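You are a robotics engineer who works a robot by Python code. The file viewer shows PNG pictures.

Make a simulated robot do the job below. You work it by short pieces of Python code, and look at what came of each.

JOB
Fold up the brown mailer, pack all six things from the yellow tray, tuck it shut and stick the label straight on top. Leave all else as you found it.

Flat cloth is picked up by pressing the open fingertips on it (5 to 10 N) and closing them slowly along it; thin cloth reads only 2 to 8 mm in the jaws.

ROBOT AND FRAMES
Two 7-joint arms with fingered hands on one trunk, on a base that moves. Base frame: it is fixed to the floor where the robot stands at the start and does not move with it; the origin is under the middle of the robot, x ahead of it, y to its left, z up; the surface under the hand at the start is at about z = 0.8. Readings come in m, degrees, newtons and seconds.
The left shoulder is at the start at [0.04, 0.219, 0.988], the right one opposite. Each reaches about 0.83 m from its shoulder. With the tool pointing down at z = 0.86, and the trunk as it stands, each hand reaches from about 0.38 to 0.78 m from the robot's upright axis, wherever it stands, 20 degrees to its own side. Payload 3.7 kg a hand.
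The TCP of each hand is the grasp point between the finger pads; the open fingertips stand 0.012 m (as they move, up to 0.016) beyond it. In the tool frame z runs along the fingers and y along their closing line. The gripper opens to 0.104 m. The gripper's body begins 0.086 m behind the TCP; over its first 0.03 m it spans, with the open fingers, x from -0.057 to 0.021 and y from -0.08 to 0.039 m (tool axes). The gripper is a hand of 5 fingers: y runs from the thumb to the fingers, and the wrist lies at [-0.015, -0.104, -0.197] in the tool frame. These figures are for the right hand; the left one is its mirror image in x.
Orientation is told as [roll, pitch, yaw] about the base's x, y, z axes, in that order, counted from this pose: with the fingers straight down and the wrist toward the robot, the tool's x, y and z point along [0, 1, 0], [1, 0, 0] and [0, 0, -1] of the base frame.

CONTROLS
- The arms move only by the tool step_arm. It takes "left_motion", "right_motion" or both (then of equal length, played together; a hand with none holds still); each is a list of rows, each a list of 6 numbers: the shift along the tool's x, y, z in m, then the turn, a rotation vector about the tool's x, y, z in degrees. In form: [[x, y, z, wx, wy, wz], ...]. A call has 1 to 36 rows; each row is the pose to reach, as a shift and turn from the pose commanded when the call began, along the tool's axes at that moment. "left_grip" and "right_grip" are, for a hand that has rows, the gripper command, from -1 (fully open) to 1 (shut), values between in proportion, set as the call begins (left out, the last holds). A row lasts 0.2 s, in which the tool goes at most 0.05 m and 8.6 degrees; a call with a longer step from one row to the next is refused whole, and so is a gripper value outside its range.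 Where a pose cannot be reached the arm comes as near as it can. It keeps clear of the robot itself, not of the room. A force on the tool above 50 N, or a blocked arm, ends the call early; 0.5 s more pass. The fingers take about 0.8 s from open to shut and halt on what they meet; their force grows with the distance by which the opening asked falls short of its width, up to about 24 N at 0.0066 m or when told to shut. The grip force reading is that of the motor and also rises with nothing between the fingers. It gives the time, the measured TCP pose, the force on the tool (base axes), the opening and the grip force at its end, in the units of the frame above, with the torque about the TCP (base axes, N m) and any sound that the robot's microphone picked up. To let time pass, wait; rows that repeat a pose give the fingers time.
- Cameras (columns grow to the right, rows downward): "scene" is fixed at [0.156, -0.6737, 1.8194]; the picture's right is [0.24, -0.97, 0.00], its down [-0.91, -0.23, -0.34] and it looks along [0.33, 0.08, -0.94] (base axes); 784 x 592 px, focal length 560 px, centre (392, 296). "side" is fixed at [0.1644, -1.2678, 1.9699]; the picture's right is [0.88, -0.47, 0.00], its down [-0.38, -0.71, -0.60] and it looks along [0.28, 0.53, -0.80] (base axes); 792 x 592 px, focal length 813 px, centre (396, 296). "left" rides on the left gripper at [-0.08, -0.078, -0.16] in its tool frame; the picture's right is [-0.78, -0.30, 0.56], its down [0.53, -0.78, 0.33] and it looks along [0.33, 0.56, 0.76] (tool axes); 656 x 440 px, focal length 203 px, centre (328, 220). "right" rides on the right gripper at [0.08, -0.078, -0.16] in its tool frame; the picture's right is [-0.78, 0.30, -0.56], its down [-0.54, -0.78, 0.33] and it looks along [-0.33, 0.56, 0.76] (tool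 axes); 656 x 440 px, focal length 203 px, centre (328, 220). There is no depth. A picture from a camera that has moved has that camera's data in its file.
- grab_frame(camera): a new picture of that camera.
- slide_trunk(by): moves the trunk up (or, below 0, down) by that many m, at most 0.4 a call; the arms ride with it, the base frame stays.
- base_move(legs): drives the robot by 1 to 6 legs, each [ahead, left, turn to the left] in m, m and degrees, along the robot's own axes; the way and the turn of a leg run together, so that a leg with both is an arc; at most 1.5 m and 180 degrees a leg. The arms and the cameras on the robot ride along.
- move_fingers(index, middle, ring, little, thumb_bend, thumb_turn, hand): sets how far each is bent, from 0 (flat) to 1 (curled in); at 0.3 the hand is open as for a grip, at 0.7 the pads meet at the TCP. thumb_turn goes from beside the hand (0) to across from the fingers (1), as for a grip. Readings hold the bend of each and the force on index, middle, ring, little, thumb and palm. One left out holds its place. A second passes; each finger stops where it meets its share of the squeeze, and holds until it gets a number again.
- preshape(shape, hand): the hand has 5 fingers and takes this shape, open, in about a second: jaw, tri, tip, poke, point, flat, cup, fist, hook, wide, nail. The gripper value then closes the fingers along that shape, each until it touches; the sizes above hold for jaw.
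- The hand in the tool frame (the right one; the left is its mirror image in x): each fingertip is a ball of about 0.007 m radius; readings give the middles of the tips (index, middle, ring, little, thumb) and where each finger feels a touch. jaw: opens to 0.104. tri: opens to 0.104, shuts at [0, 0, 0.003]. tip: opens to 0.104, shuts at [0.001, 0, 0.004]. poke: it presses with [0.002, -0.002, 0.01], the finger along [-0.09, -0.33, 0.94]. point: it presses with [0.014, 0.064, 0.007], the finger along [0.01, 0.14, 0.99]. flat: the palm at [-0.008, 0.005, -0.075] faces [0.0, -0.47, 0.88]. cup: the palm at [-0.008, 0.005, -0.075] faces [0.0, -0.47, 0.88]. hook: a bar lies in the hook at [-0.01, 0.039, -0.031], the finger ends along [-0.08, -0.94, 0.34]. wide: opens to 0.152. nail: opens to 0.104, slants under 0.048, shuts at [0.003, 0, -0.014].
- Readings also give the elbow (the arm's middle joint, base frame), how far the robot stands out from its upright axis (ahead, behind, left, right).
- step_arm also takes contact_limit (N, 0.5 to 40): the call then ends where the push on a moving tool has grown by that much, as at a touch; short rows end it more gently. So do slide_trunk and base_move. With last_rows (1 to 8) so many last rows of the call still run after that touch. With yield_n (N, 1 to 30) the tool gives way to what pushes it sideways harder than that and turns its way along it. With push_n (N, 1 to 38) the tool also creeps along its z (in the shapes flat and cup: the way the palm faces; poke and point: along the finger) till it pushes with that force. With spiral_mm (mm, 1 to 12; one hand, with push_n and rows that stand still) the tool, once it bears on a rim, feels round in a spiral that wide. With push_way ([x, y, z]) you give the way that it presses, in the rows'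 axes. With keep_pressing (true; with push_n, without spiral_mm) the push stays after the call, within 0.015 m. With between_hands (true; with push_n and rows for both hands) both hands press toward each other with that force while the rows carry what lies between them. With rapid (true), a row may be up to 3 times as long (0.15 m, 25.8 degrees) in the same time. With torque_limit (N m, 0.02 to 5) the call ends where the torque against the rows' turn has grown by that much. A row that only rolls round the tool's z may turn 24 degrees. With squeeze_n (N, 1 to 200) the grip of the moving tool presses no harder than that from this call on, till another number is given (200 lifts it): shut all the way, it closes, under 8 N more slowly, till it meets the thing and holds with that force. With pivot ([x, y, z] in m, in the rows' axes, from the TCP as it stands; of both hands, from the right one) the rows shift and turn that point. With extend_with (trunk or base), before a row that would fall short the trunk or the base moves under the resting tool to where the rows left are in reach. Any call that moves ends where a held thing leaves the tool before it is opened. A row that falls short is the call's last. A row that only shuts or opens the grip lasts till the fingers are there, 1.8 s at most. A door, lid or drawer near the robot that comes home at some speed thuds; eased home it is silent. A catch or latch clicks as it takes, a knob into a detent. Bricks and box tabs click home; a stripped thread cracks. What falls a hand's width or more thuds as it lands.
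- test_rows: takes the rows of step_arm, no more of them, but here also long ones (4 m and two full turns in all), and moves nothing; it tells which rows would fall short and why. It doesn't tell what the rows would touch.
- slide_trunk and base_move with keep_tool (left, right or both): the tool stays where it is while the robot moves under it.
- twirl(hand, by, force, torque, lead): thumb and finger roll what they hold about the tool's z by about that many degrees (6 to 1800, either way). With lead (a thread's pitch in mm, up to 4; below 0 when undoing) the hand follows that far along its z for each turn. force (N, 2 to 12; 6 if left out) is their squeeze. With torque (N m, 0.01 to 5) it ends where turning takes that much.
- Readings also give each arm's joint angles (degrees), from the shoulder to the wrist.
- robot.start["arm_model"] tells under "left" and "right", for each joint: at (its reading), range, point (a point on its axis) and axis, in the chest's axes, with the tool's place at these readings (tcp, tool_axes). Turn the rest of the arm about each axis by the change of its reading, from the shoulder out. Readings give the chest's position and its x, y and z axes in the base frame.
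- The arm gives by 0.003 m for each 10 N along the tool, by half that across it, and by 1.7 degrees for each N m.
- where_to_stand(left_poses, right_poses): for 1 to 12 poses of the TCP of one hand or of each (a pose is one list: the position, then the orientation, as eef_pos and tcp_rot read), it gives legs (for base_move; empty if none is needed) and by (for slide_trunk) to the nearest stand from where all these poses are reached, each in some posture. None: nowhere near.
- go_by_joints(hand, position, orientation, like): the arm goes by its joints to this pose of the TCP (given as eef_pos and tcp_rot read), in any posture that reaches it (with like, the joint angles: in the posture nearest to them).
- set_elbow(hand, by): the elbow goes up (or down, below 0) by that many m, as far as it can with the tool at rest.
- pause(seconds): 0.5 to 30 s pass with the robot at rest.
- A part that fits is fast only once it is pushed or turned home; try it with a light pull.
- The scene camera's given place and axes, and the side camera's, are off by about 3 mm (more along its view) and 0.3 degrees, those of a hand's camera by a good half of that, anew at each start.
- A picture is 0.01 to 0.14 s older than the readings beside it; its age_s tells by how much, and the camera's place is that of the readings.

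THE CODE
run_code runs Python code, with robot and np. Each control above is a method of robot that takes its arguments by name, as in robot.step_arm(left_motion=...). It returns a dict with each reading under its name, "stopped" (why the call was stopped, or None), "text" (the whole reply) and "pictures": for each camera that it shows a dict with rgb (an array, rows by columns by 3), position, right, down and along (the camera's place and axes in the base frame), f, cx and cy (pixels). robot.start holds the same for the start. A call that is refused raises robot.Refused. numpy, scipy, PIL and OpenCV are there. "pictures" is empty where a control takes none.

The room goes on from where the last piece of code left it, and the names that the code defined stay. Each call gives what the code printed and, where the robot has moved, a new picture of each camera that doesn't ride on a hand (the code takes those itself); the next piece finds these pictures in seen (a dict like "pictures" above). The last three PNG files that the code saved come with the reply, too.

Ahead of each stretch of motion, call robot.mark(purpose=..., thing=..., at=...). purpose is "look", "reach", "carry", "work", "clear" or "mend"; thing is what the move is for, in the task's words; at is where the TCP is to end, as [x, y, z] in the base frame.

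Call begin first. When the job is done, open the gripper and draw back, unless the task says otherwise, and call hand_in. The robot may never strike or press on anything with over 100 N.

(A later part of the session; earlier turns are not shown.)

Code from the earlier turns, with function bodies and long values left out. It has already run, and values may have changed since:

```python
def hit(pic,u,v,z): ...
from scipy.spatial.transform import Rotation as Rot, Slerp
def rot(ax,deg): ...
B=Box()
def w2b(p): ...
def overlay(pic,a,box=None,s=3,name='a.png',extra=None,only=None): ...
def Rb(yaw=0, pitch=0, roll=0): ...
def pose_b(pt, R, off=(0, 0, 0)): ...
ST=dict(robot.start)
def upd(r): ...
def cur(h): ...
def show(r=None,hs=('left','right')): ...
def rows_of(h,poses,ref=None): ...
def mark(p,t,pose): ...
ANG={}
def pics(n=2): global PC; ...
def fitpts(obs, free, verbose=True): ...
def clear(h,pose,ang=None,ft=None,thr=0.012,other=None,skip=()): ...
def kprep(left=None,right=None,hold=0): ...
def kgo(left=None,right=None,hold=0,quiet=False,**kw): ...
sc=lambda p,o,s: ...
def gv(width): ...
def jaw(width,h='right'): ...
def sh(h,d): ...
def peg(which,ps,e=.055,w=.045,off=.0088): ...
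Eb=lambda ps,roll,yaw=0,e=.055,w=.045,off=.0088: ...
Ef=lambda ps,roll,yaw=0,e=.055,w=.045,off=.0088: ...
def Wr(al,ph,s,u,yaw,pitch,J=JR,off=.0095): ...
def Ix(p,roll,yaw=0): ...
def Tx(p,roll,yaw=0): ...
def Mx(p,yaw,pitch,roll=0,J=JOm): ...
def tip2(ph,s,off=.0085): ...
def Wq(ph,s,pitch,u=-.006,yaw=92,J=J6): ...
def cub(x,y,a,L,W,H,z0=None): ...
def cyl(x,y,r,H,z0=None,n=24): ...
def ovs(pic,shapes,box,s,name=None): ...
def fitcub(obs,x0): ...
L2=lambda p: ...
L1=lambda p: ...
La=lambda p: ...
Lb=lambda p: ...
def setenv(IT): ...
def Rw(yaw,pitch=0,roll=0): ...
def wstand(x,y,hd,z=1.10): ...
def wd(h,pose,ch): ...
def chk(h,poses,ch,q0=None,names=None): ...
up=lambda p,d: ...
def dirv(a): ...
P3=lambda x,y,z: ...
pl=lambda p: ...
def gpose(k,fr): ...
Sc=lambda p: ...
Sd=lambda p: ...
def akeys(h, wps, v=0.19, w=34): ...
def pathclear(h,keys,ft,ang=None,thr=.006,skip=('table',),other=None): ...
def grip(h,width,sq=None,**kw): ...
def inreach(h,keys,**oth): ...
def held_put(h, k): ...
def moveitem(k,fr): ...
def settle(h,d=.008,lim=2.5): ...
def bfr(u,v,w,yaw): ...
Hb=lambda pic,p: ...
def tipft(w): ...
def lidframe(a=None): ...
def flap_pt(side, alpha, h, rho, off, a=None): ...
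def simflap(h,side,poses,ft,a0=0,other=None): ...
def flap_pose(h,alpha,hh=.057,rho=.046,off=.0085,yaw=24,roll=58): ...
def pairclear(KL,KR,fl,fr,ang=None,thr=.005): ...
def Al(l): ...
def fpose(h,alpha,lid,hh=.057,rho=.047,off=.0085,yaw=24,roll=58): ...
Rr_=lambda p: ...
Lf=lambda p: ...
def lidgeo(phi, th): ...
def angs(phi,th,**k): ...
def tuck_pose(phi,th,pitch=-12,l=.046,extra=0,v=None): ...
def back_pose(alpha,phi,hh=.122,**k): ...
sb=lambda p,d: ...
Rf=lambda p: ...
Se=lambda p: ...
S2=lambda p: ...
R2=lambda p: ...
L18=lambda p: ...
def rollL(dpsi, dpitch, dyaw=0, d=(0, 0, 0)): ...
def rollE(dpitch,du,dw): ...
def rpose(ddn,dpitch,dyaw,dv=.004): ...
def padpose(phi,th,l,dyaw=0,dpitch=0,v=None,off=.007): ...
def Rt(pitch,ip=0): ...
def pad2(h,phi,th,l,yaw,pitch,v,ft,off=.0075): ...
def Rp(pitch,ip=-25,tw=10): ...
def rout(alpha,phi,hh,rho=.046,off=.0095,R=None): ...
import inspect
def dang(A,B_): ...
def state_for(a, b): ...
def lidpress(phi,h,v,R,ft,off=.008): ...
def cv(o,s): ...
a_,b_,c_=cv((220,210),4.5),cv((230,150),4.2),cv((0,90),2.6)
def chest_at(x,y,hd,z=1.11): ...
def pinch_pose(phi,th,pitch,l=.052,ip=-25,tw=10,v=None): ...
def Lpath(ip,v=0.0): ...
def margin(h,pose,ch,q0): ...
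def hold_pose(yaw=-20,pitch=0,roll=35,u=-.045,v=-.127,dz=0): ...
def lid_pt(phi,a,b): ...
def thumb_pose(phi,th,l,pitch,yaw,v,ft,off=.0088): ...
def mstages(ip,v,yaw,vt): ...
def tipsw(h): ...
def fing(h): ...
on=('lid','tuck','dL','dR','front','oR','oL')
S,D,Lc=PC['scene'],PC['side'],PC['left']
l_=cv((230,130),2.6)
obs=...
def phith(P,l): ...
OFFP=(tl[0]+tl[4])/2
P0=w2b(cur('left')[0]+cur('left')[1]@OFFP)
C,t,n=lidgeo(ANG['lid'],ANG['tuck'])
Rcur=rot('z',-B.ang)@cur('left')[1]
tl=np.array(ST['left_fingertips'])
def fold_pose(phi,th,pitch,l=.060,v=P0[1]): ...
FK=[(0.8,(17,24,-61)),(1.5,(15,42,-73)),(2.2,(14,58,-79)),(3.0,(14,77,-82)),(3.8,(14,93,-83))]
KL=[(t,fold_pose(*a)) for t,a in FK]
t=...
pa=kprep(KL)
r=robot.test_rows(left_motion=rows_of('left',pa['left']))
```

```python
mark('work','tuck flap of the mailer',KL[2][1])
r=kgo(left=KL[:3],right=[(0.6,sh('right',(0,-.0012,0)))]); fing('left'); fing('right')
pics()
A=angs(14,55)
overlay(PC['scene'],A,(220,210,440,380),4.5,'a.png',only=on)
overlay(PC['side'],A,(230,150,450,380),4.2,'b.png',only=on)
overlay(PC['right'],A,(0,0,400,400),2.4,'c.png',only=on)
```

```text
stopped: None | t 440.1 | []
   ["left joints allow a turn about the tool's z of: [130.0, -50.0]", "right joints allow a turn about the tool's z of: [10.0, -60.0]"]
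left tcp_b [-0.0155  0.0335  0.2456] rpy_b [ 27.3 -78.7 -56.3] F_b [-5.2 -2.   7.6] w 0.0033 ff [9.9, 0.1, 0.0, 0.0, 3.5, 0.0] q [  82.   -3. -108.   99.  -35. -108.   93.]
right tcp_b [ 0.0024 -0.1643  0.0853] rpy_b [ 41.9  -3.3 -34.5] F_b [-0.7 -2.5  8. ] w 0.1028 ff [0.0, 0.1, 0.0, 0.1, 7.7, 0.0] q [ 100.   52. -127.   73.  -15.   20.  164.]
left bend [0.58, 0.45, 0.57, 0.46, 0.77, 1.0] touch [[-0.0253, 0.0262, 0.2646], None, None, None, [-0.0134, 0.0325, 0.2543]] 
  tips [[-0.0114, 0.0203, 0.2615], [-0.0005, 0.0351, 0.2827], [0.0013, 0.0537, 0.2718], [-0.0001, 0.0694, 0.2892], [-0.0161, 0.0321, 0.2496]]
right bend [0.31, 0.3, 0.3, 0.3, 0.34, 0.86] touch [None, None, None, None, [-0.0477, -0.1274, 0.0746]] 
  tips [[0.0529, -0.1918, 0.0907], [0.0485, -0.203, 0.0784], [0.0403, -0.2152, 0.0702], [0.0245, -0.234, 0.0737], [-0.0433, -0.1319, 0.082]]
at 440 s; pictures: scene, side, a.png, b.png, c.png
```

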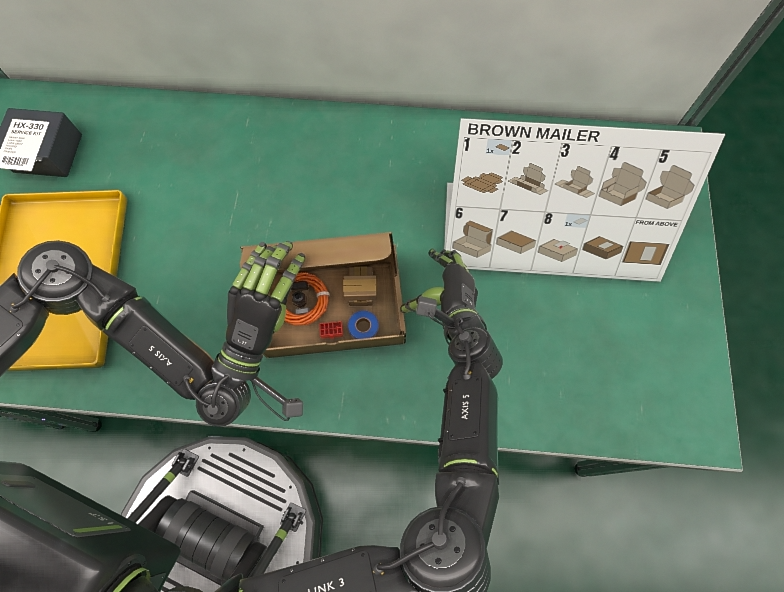

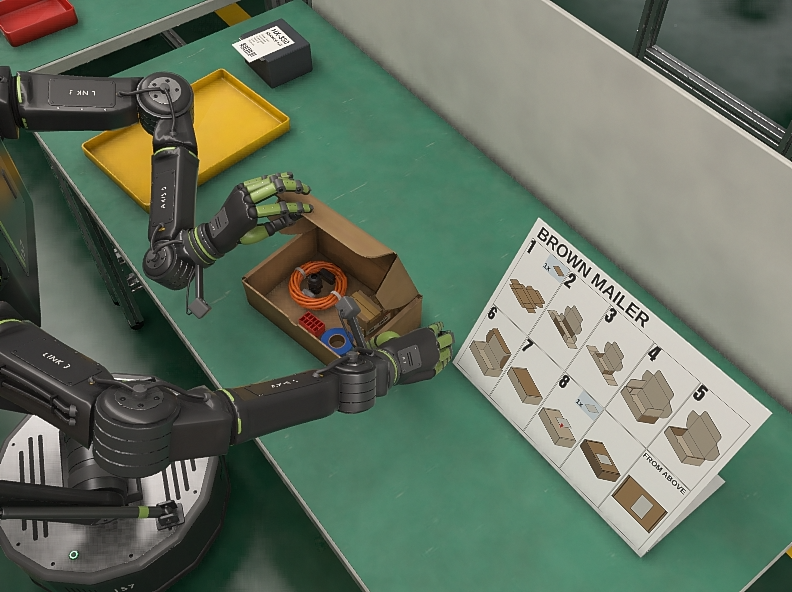

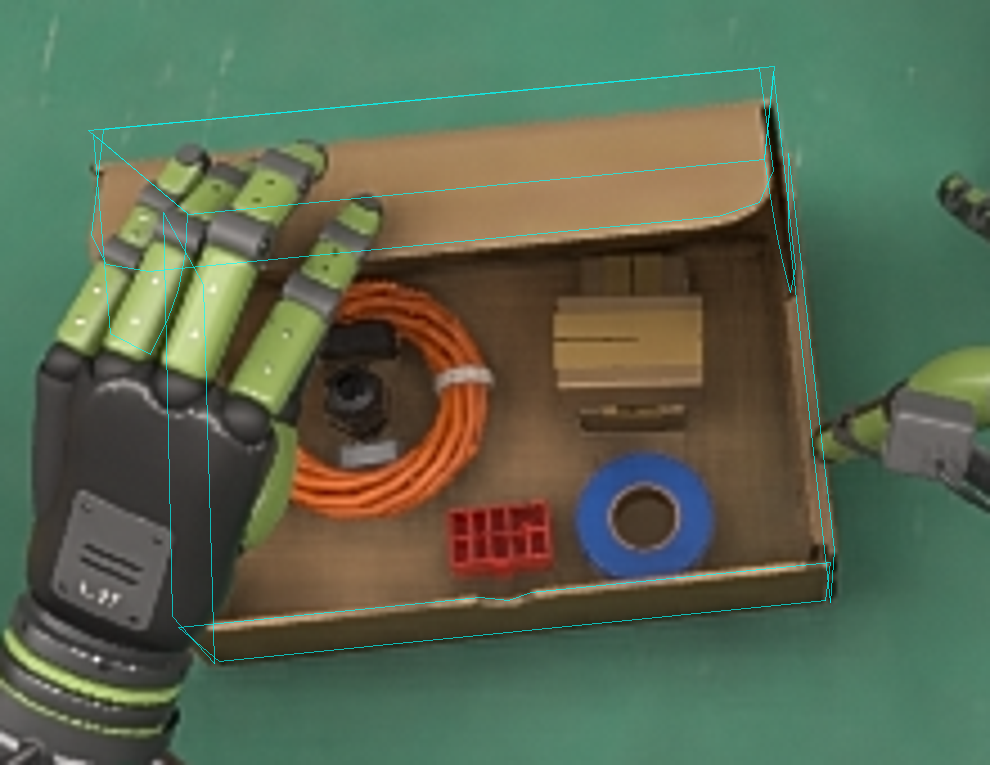

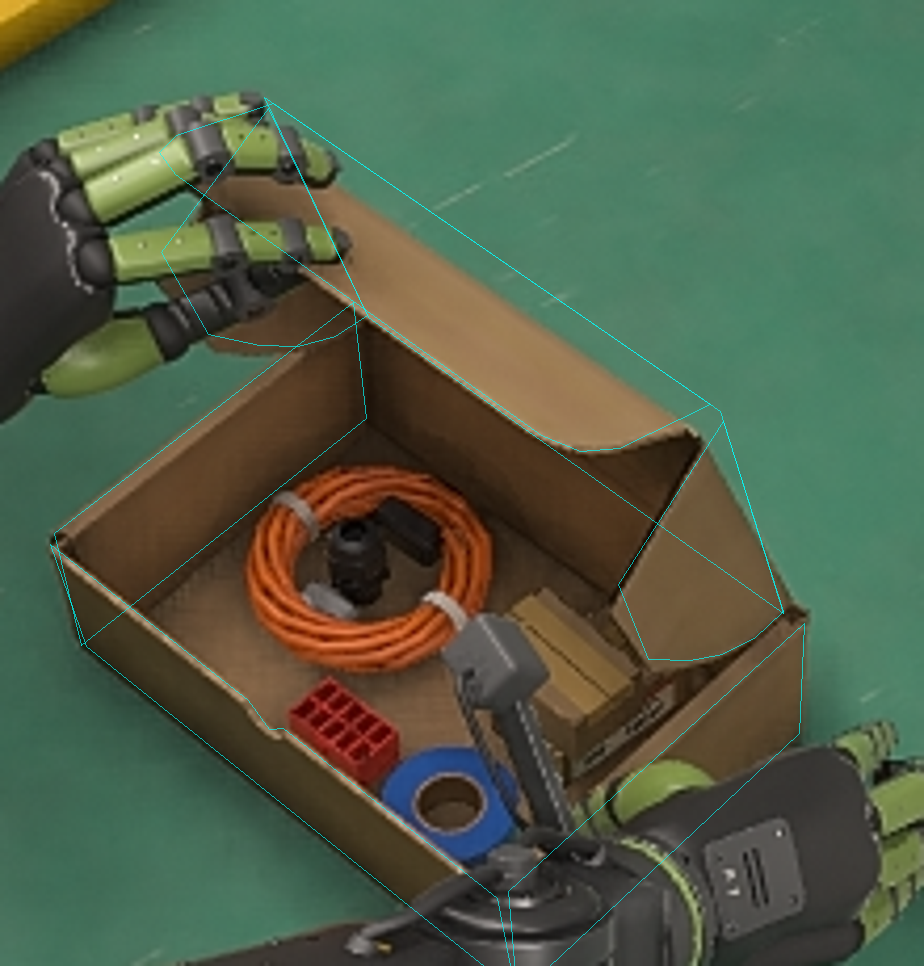

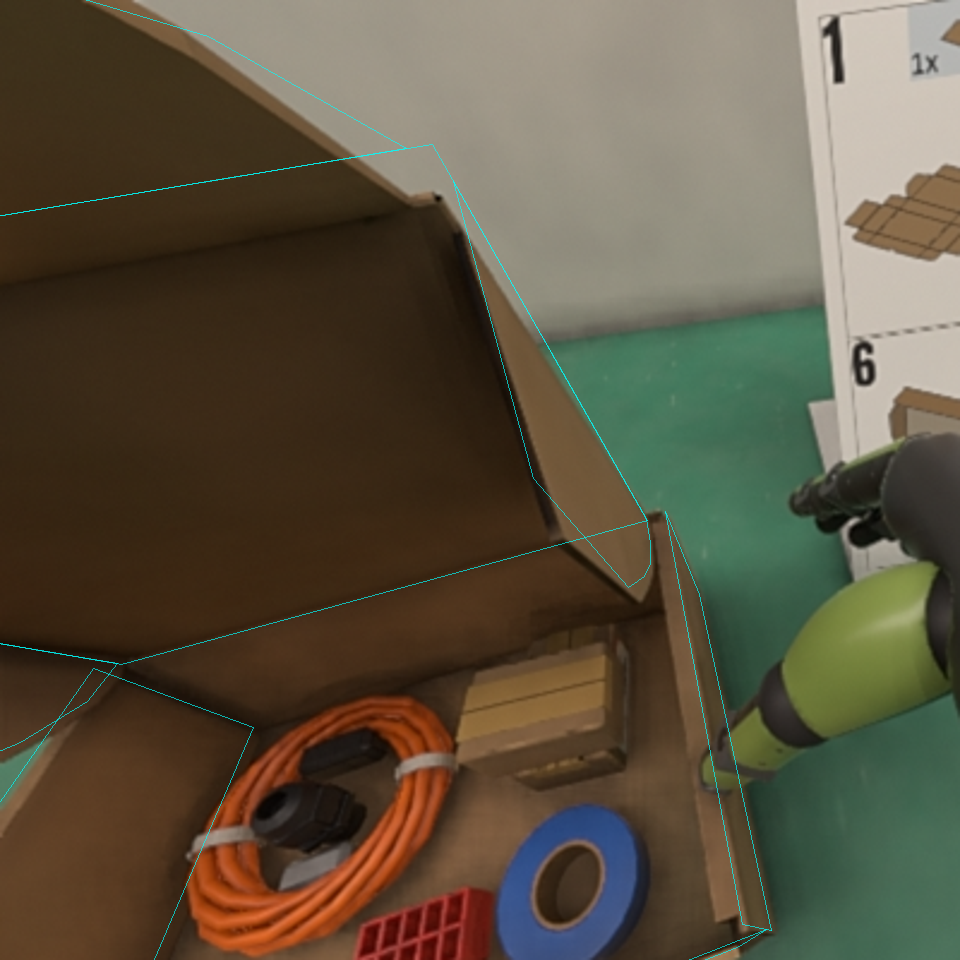

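```python
S,D,Rr=PC['scene'],PC['side'],PC['right']; r_=cv((0,0),2.4)
obs=[(S,'lid',1,a_(774,101)),(S,'lid',2,a_(92,167)),(S,'tuck',3,a_(722,224)),
(D,'lid',1,b_(699,436)),(D,'dR',5,b_(611,607)),(D,'lid',0,b_(792,608)),(D,'lid',3,b_(366,316)),(D,'tuck',3,b_(545,441)),
(Rr,'lid',1,r_(439,197)),(Rr,'dR',5,r_(556,538)),(Rr,'dR',4,r_(640,600))]
ANG.update(lid=20,tuck=40)
fitpts(obs,['back','lid','tuck','dR']); phi=ANG['lid']+ANG['back']-90; print(phi)
tl=np.array(ST['left_fingertips']); OFFP=(tl[0]+tl[4])/2; P1=w2b(cur('left')[0]+cur('left')[1]@OFFP); C,t,n=lidgeo(phi,ANG['tuck'])
print(OFFP,P1,'l',(P1[[0,2]]-C)@t,'n',(P1[[0,2]]-C)@n, phith(P1,.052))
overlay(PC['side'],ANG,(230,150,450,380),4.2,'b.png',only=on)
overlay(PC['left'],ANG,(230,100,600,440),2.6,'c.png',only=on,extra=list(tipsw('left')))
```

```text
{'back': 85.2, 'lid': 25.3, 'tuck': 38.0, 'dR': 88.7} [ 0.8  0.7  0.3  0.2 -0.5  0.4  0.1  1.  -0.8  1.6  0.6 -0.8  3.1 -1.5
 -3.6 -1.7  0.6 -2.3  0.7 -0.4 -1.2  0.8]
20.469168838550104
[-0.00455  0.01115  0.00325] [-0.01373447  0.02620431  0.25555905] l 0.053379291331381536 n -0.0019981371691824234 (np.float64(21.256665255363366), np.float64(37.440819252593826), np.float64(0.20820107834956703))
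at 440 s; pictures: b.png, c.png
```

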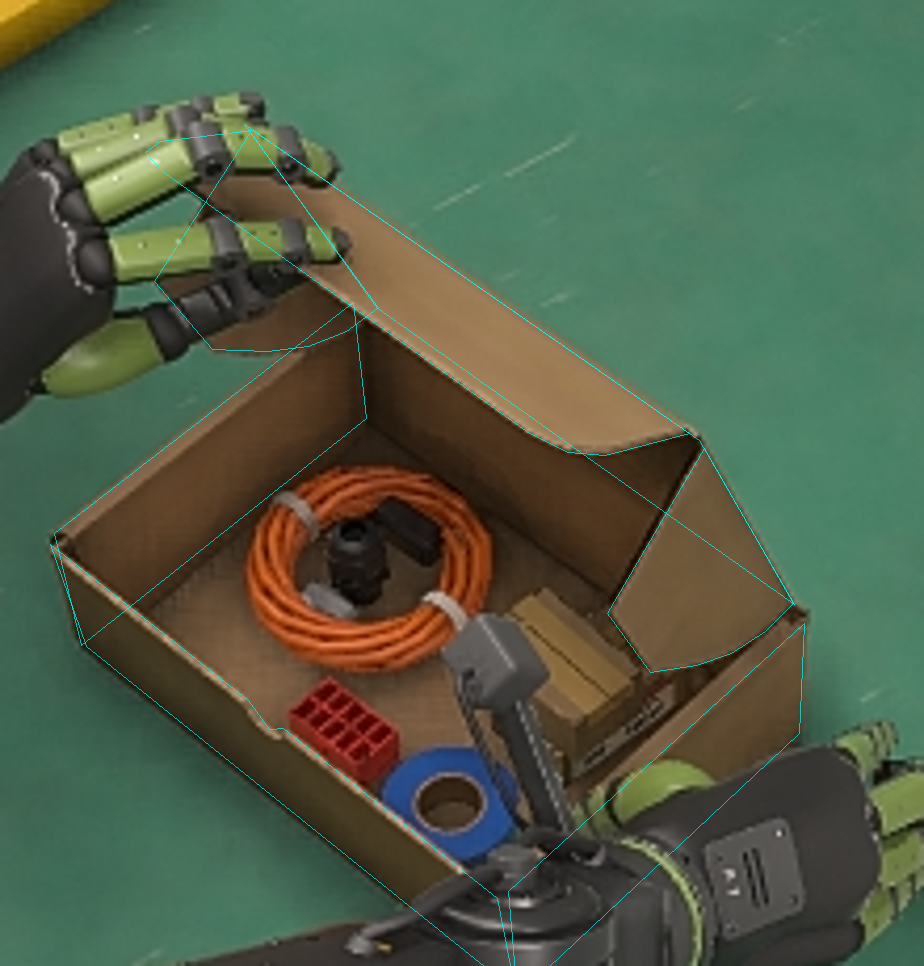

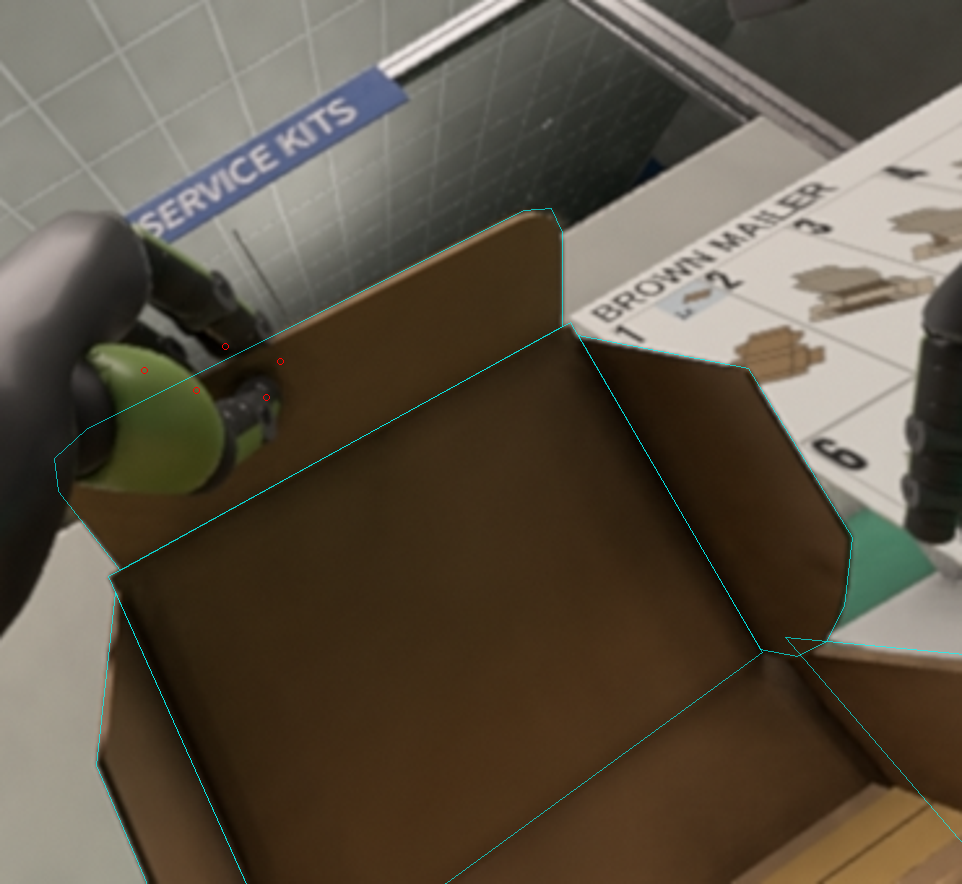

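```python
Rcur=rot('z',-B.ang)@cur('left')[1]
def fold_pose(phi,th,dp,l=.053,v=P1[1]):
    C,t,n=lidgeo(phi,th); x=C+l*t; return pose_b([x[0],v,x[1]],rot('y',dp)@Rcur,OFFP)
FK=[(0.6,(19,55,-2)),(1.2,(18,75,-4)),(2.0,(17,95,-5))]
KL=[(t,fold_pose(*a)) for t,a in FK]
for t,a in FK: print(a,np.round(w2b(fold_pose(*a)[0]),3),clear('left',fold_pose(*a),angs(a[0],a[1]),tl,thr=.01,other=(cur('right'),None)))
pa=kprep(KL); r=robot.test_rows(left_motion=rows_of('left',pa['left'])); assert 'every row is in reach' in r['text'],r['text']
mark('work','tuck flap of the mailer',KL[-1][1])
r=kgo(left=KL); show(None,('right',)); fing('left'); fing('right')
pics()
A=angs(17,93)
overlay(PC['scene'],A,(220,210,440,380),4.5,'a.png',only=on)
overlay(PC['side'],A,(230,150,450,380),4.2,'b.png',only=on)
overlay(PC['right'],A,(0,0,400,400),2.4,'c.png',only=on)
```

```text
(19, 55, -2) [-0.016  0.033  0.235] tuck:{'thumbtip': -3, 'indextip': -2, 'index': 3}
(18, 75, -4) [-0.015  0.033  0.219] tuck:{'thumbtip': -3, 'indextip': -3, 'thumb': 3}
(17, 95, -5) [-0.008  0.033  0.203] tuck:{'thumbtip': -4, 'indextip': -4, 'thumb': -1}
stopped: None | t 442.6 | []
   ["left joints allow a turn about the tool's z of: [160.0, -60.0]"]
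left tcp_b [-0.007   0.0329  0.1999] rpy_b [ 54.2 -80.7 -82.5] F_b [-3.8  0.   3.9] w 0.0044 ff [9.5, 0.0, 0.0, 0.0, 4.2, 0.0] q [  64.    0. -100.   92.  -57.  -97.   88.]
right tcp_b [ 0.0031 -0.1653  0.0858] rpy_b [ 41.9  -3.3 -34.5] F_b [-0.2 -4.   6. ] w 0.1028 ff [0.0, 0.0, 0.1, 0.0, 7.8, 0.1] q [ 100.   52. -127.   73.  -15.   20.  164.]
left bend [0.57, 0.45, 0.57, 0.46, 0.77, 1.0] touch [[-0.0037, 0.0185, 0.2149], None, None, None, [-0.0106, 0.0328, 0.209]] 
  tips [[-0.0035, 0.0189, 0.2183], [0.0046, 0.0347, 0.2382], [0.0073, 0.0532, 0.2274], [0.0042, 0.069, 0.2446], [-0.0085, 0.0337, 0.2042]]
right bend [0.31, 0.3, 0.3, 0.3, 0.34, 0.86] touch [None, None, None, None, [-0.047, -0.129, 0.0765]] 
  tips [[0.0536, -0.1928, 0.0912], [0.0492, -0.204, 0.0789], [0.041, -0.2162, 0.0707], [0.0252, -0.235, 0.0742], [-0.0424, -0.1318, 0.0823]]
at 443 s; pictures: scene, side, a.png, b.png, c.png
```

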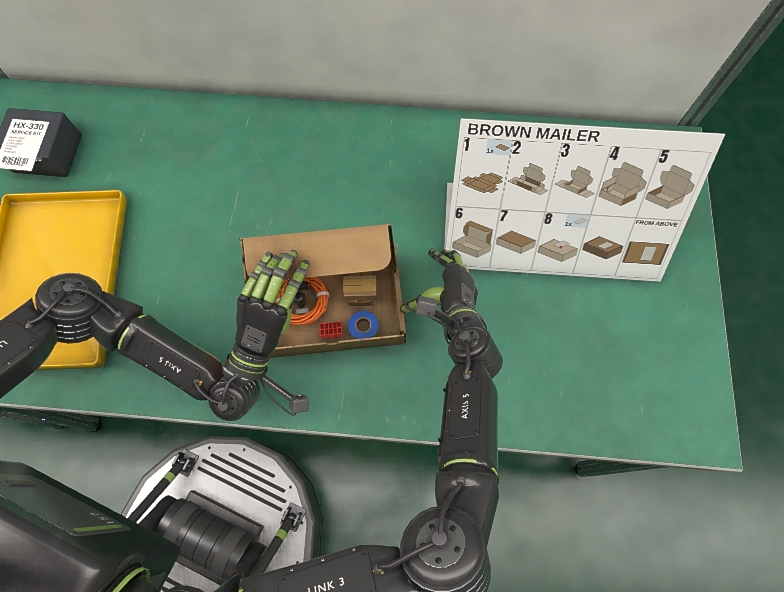

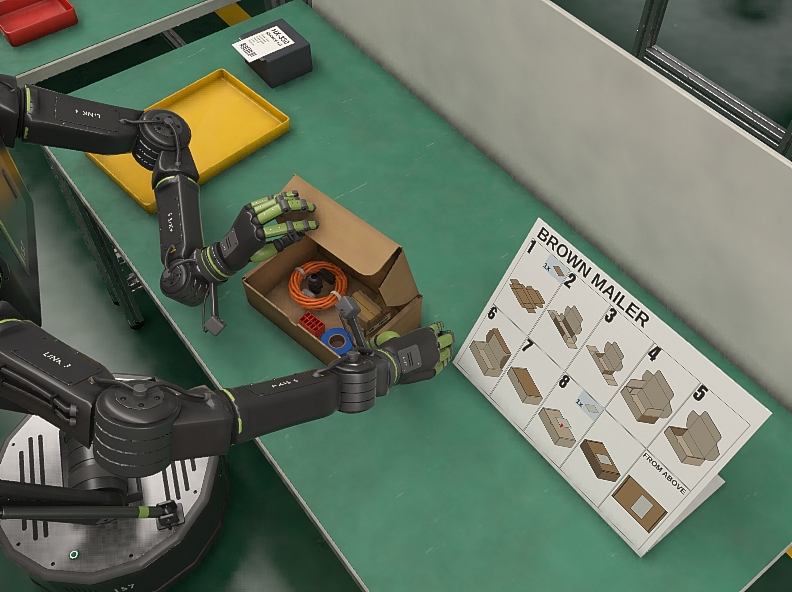

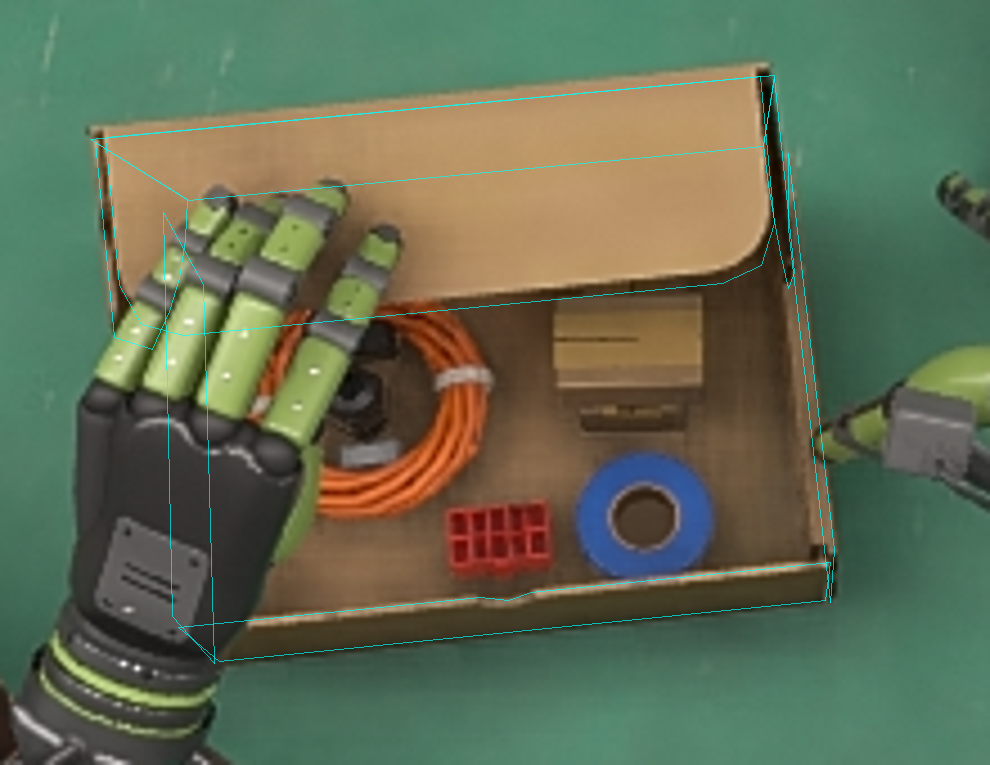

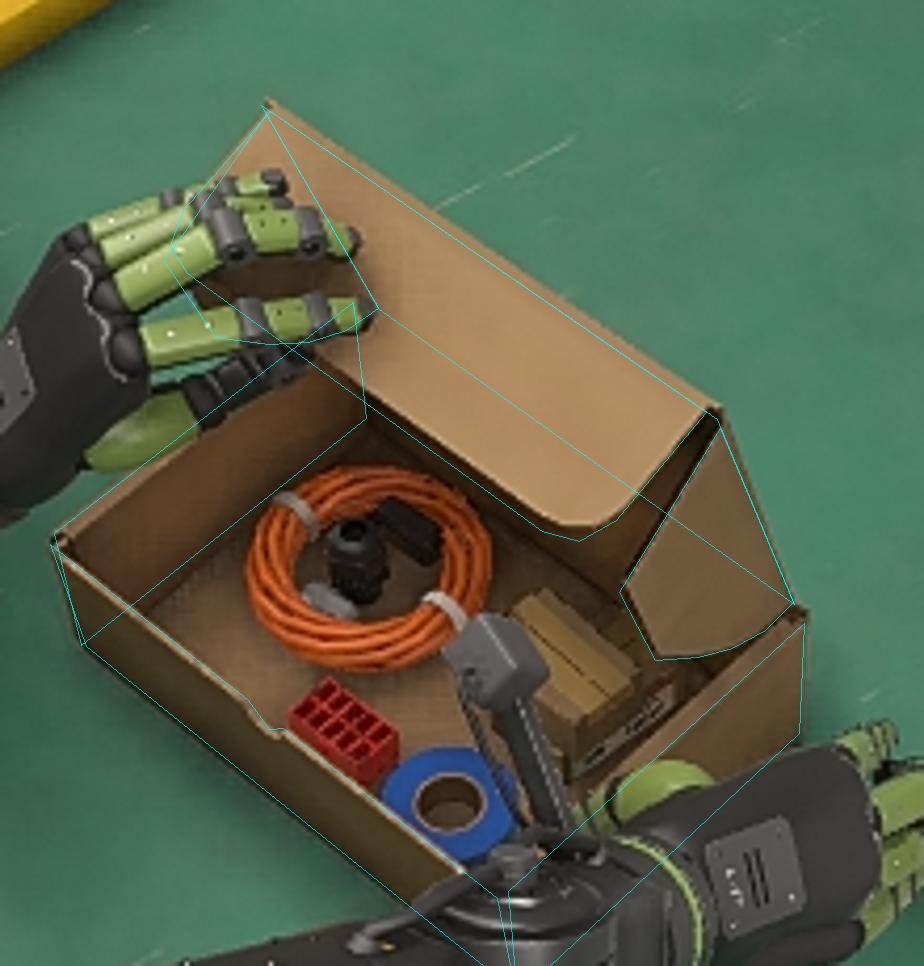

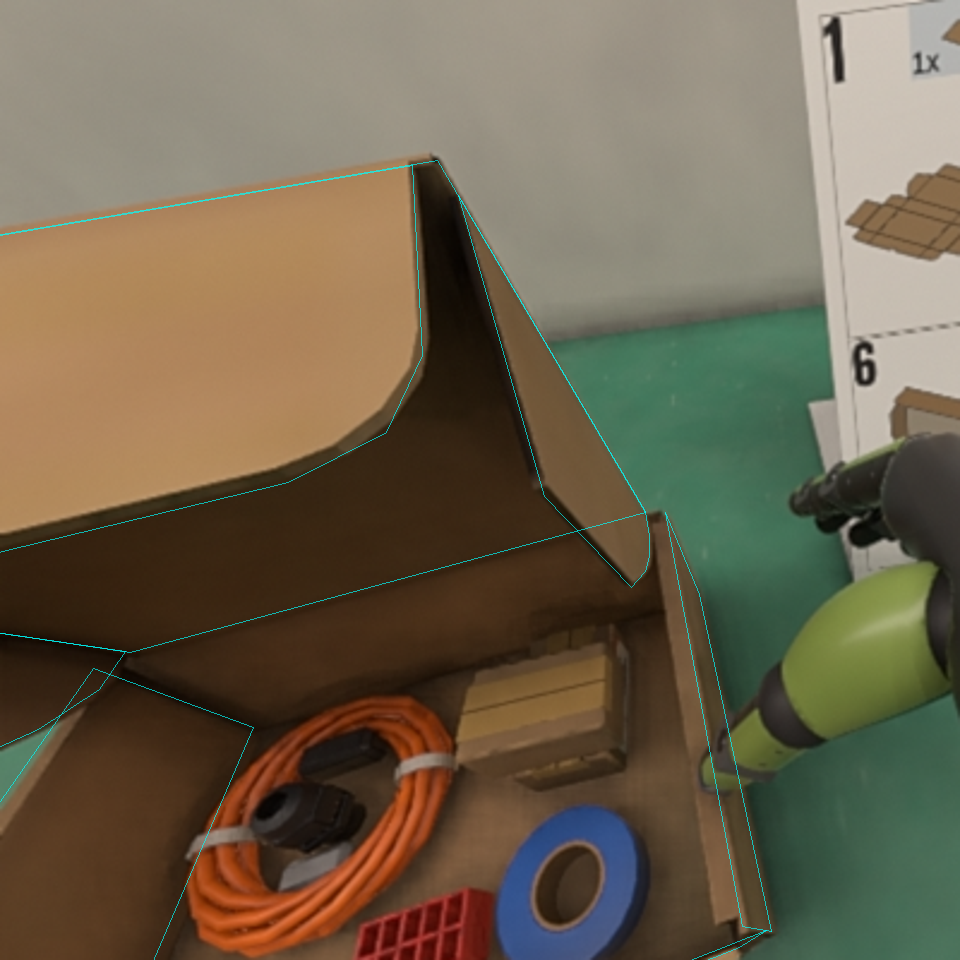

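```python
J7=jaw(.07,'left'); print(np.round(J7,4))
YW=-32; VT=.02
def tp(u,w,R,v=VT): return pose_b([u,v,w],R,J7[4])
Rc=rot('z',-B.ang)@cur('left')[1]; Rend=Rb(YW,-20,0)
def sl(f): return Rot.from_rotvec(f*Rot.from_matrix(Rend@Rc.T).as_rotvec()).as_matrix()@Rc
print(dang(Rc,Rend))
ANG['back']=86
T0=thumb_pose(21,47,.058,-20,YW,VT,J7,off=.02); print(np.round(w2b(T0[0]+T0[1]@J7[4]),3))
KL=[(0.8,tp(-.036,.197,sl(.08),.04)),(1.6,tp(-.072,.232,sl(.42),.035)),(2.3,tp(-.06,.278,sl(.78),.028)),(3.1,T0)]
pa=kprep(KL)
for i,p in enumerate(pa['left']):
    th=np.interp(i,[0,4],[85,47]); print(i,np.round(w2b(p[0]+p[1]@J7[4]),3),clear('left',p,angs(np.interp(i,[0,4],[16,21]),th),J7,thr=.016,other=(cur('right'),None)))
CK=[(21,47,.058),(29,52,.057),(38,60,.055),(45,72,.053),(52,85,.05),(58,95,.048),(64,98,.047),(70,100,.045)]
CP=[thumb_pose(a,b,l,-20,YW,VT,J7) for a,b,l in CK]
for k,p in zip(CK,CP): print(k,np.round(w2b(p[0]+p[1]@J7[4]),3),clear('left',p,angs(k[0],k[1]),J7,thr=.014,other=(cur('right'),None)))
r=robot.test_rows(left_motion=rows_of('left',pa['left']+CP+[thumb_pose(70,100,.045,pp,YW,VT,J7) for pp in(-12,-4,2)])); print(r['text'])
```

```text
[[-0.006   0.042   0.0033]
 [ 0.011   0.042   0.004 ]
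 [ 0.0277  0.043   0.    ]
 [ 0.0427  0.0416 -0.0167]
 [-0.     -0.043   0.0023]]
64.7776725265276
[-0.016  0.02   0.269]
0 [-0.009  0.039  0.162] tuck:{'indextip': 12, 'middletip': 13, 'ringtip': 15}
1 [-0.017  0.04   0.173] 
2 [-0.027  0.04   0.186] 
3 [-0.036  0.04   0.197] 
4 [-0.045  0.039  0.205] 
5 [-0.056  0.037  0.213] 
6 [-0.065  0.036  0.222] 
7 [-0.072  0.035  0.232] 
8 [-0.073  0.034  0.246] 
9 [-0.07   0.032  0.262] 
10 [-0.063  0.029  0.275] 
11 [-0.055  0.027  0.279] 
12 [-0.042  0.024  0.277] tuck:{'thumbtip': 14}
13 [-0.028  0.022  0.273] tuck:{'thumbtip': 10}
14 [-0.017  0.02   0.27 ] tuck:{'thumbtip': 11}
15 [-0.016  0.02   0.269] tuck:{'thumbtip': 11}
(21, 47, 0.058) [-0.02   0.02   0.259] tuck:{'thumbtip': 0, 'thumb': 8}
(29, 52, 0.057) [-0.045  0.02   0.237] tuck:{'thumbtip': 0, 'thumb': 10}
(38, 60, 0.055) [-0.068  0.02   0.206] tuck:{'thumbtip': 0, 'thumb': 11}
(45, 72, 0.053) [-0.078  0.02   0.175] lid:{'indextip': 9} tuck:{'thumbtip': -1, 'indextip': 9, 'thumb': 12}
(52, 85, 0.05) [-0.081  0.02   0.146] lid:{'indextip': 4, 'middletip': 9, 'index': 14} tuck:{'thumbtip': 0, 'thumb': 11}
(58, 95, 0.048) [-0.08   0.02   0.124] lid:{'indextip': 1, 'middletip': 5, 'index': 11} tuck:{'thumbtip': 0, 'thumb': 9}
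(64, 98, 0.047) [-0.081  0.02   0.105] lid:{'indextip': -3, 'middletip': 1, 'ringtip': 8} tuck:{'thumbtip': -1, 'thumb': 8}
(70, 100, 0.045) [-0.082  0.02   0.089] front:{'thumbtip': 6} lid:{'indextip': -6, 'middletip': -3, 'ringtip': 3} tuck:{'thumbtip': 0, 'thumb': 6}
every row is in reach
left fingertips at the last pose, as now bent (base frame): [[0.44, -0.503, 0.883], [0.462, -0.487, 0.884], [0.452, -0.469, 0.89], [0.47, -0.457, 0.901], [0.426, -0.492, 0.893]]
at 443 s; pictures: scene, side
```

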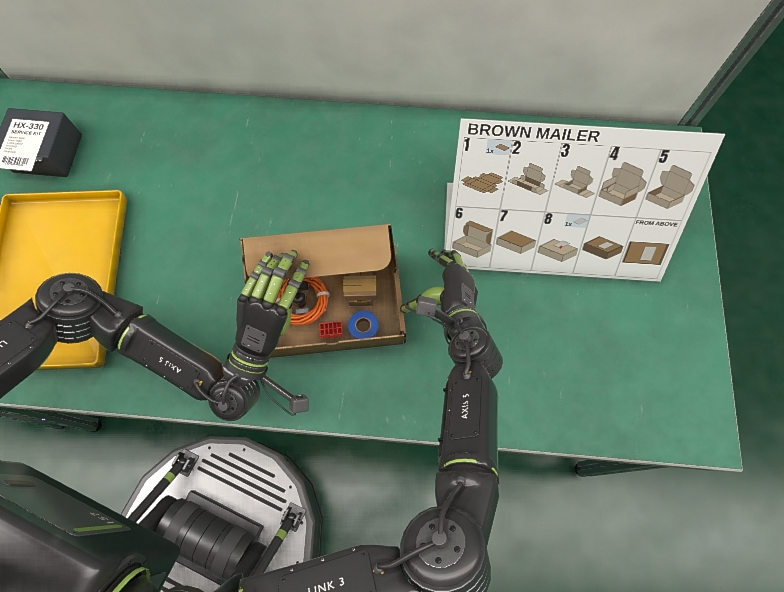

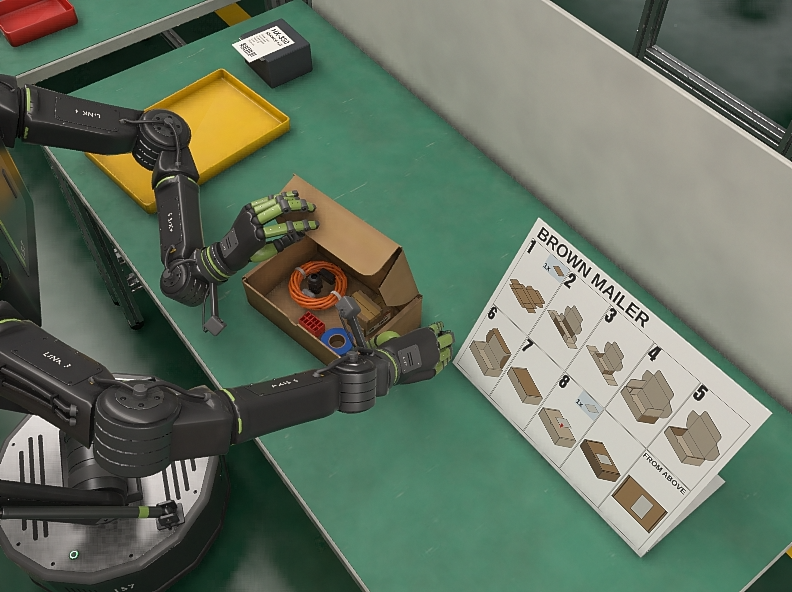

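```python
Rend=Rb(YW,-26,0)
T0=thumb_pose(21,47,.060,-26,YW,VT,J7,off=.03)
KL=[(0.8,tp(-.036,.195,sl(.08),.04)),(1.5,tp(-.072,.232,sl(.42),.035)),(2.2,tp(-.06,.285,sl(.78),.028)),(2.8,T0)]
pa=kprep(KL); r=robot.test_rows(left_motion=rows_of('left',pa['left'])); assert 'every row is in reach' in r['text'],r['text']
mark('reach','tuck flap of the mailer',T0)
r=kgo(left=KL,left_grip=float(gv(.07))); show(None,('right',)); fing('left'); fing('right'); print(ST['left_fingertips'])
pics()
A=angs(21,47)
overlay(PC['scene'],A,(220,210,440,380),4.5,'a.png',only=on)
overlay(PC['side'],A,(230,150,450,380),4.2,'b.png',only=on)
overlay(PC['right'],A,(0,0,400,400),2.4,'c.png',only=on)
```

```text
stopped: None | t 446.1 | []
   ["left joints allow a turn about the tool's z of: [120.0, -50.0]"]
left tcp_b [2.030e-02 2.000e-04 2.993e-01] rpy_b [  0.4 -25.4 -32.2] F_b [-0.1  0.4 -0.2] w 0.0719 ff [0.0, 0.0, 0.0, 0.0, 0.0, 0.0] q [ 88.  -7. -65.  83.  21. -98.  66.]
right tcp_b [ 0.0032 -0.1656  0.086 ] rpy_b [ 41.9  -3.3 -34.5] F_b [-0.8 -4.3  7.3] w 0.1028 ff [0.0, 0.0, 0.0, 0.0, 9.1, 0.0] q [ 100.   52. -127.   73.  -15.   20.  164.]
left bend [0.43, 0.43, 0.43, 0.43, 0.42, 0.99] touch [[0.0316, -0.0176, 0.2992], None, None, None, [0.0253, -0.0037, 0.3067]] 
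  tips [[0.0507, -0.0259, 0.3137], [0.0599, -0.0121, 0.3134], [0.0675, 0.0029, 0.3178], [0.072, 0.0179, 0.3304], [-0.0117, 0.0207, 0.279]]
right bend [0.31, 0.3, 0.3, 0.3, 0.34, 0.88] touch [None, None, None, None, [-0.0483, -0.128, 0.0756]] 
  tips [[0.0537, -0.1932, 0.0914], [0.0493, -0.2043, 0.0791], [0.0411, -0.2166, 0.0709], [0.0253, -0.2353, 0.0744], [-0.0427, -0.1322, 0.081]]
[[-0.0059, 0.042, 0.004], [0.0107, 0.0423, 0.0045], [0.0275, 0.0427, 0.0], [0.0427, 0.0444, -0.0131], [0.0003, -0.043, 0.0021]]
at 446 s; pictures: scene, side, a.png, b.png, c.png
```

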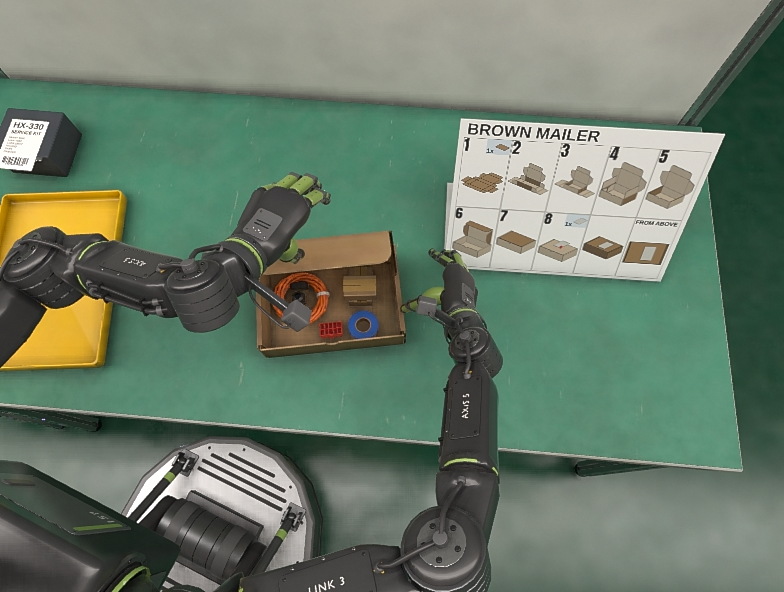

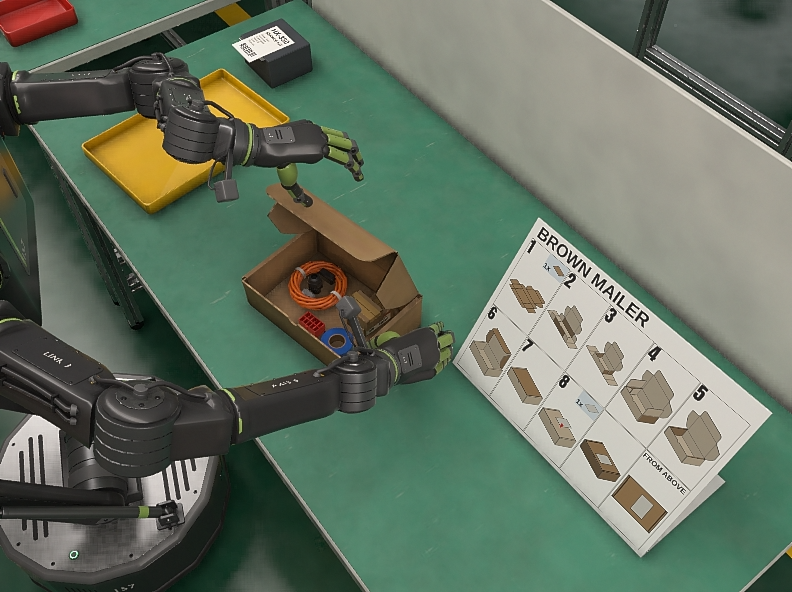

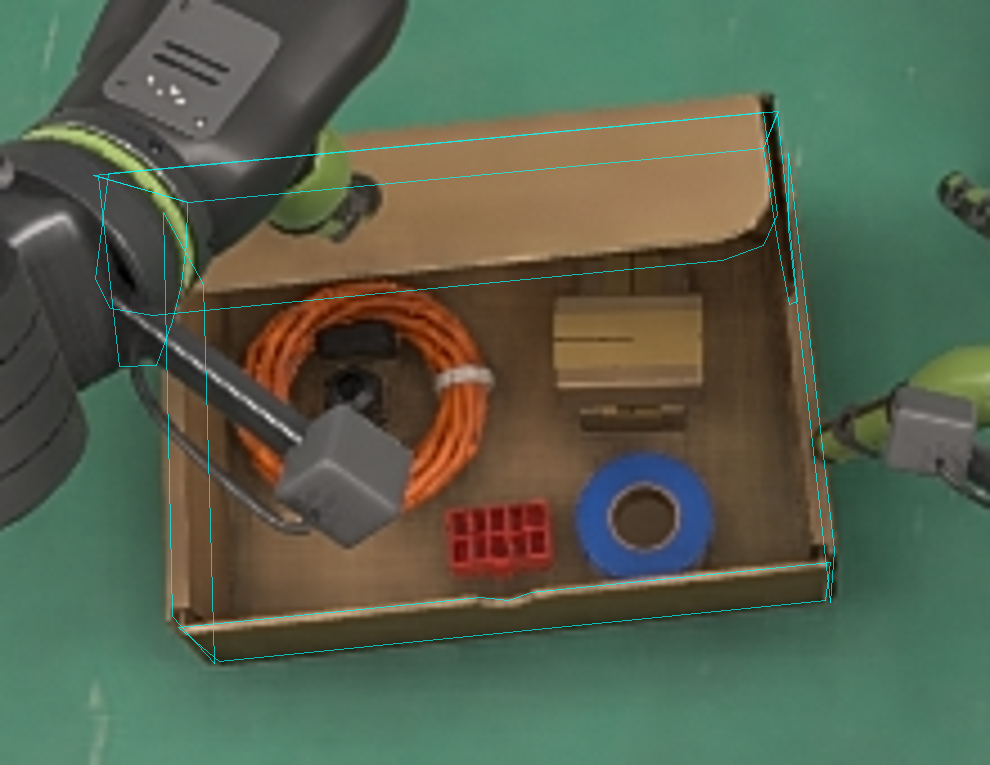

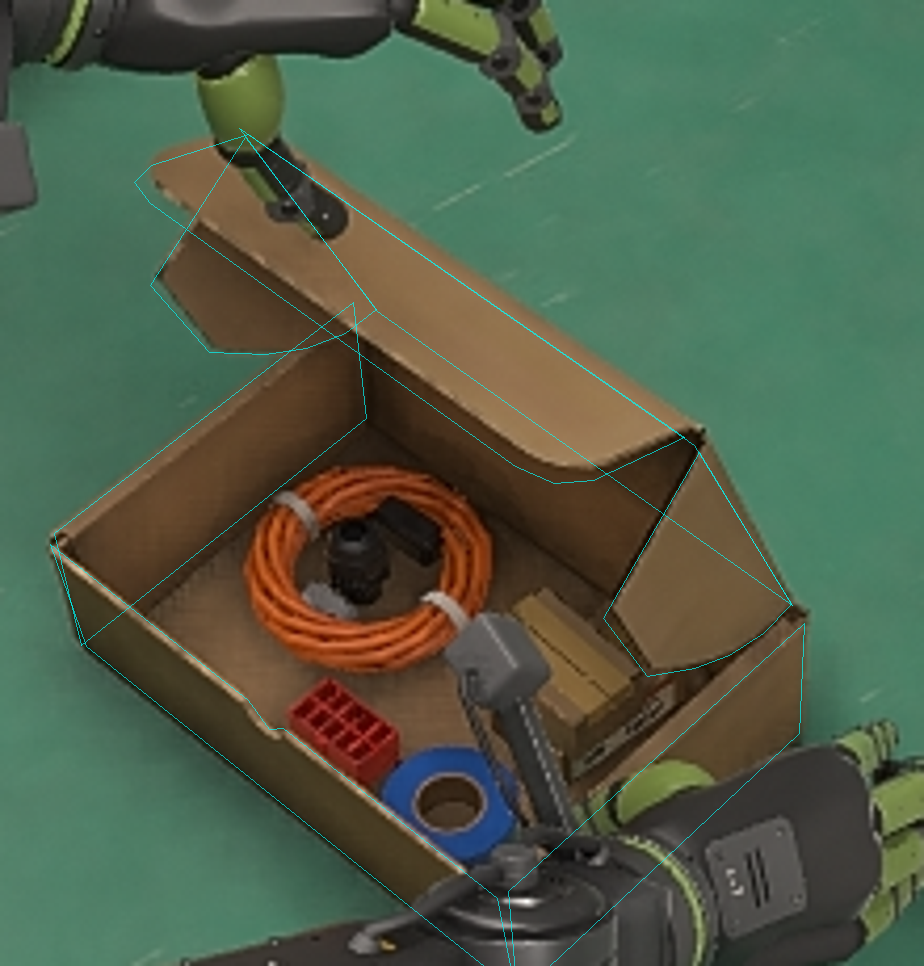

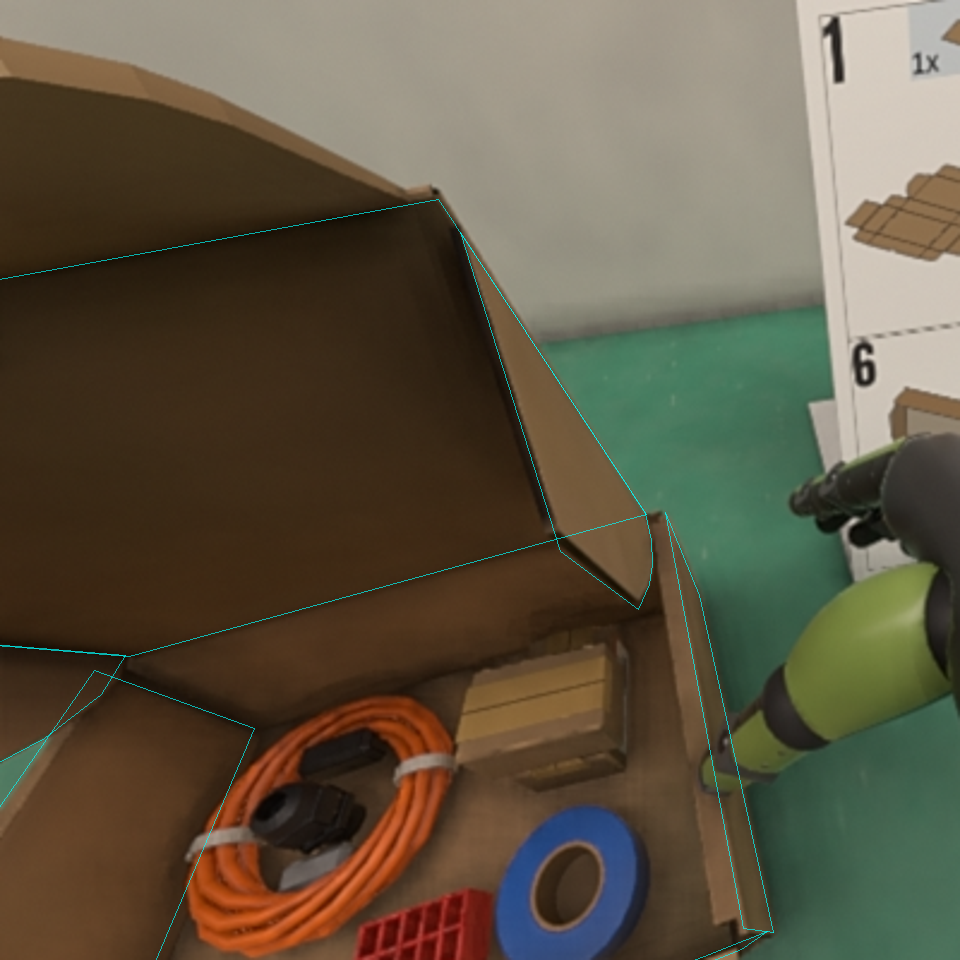

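```python
S,D,Rr=PC['scene'],PC['side'],PC['right']
obs=[(S,'lid',1,a_(772,95)),(S,'tuck',3,a_(724,238)),
(D,'lid',1,b_(703,431)),(D,'dR',5,b_(612,606)),(D,'lid',0,b_(792,608)),(D,'lid',3,b_(366,316)),(D,'tuck',3,b_(520,455)),(D,'dL',5,b_(156,278)),
(Rr,'lid',1,r_(437,190)),(Rr,'dR',5,r_(554,530)),(Rr,'dR',4,r_(640,600))]
ANG.update(lid=24,tuck=46)
fitpts(obs,['back','lid','tuck','dR','dL']); phi=ANG['lid']+ANG['back']-90; print(phi)
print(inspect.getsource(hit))
for nm,uv,z in[('coil left',a_(234,410),.015),('coil front',a_(360,518),.012),('tape front',a_(646,583),.019),('tape right',a_(713,517),.019),('block front',a_(500,574),.018),('carton2 right',a_(703,340),.058),('carton1 back',a_(632,255),.03)]:
    print(nm,np.round(w2b(hit(S,uv,.8025+z)),3))
```

```text
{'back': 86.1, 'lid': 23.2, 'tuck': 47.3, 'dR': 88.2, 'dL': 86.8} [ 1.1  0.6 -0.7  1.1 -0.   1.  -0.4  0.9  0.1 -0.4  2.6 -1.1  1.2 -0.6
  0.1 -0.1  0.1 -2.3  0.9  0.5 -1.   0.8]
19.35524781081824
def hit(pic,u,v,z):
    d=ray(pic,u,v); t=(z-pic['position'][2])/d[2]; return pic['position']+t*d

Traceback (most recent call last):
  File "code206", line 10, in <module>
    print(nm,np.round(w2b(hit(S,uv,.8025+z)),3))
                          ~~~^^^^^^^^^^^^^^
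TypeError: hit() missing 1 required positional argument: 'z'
at 446 s; pictures: none, as the robot has not moved
```

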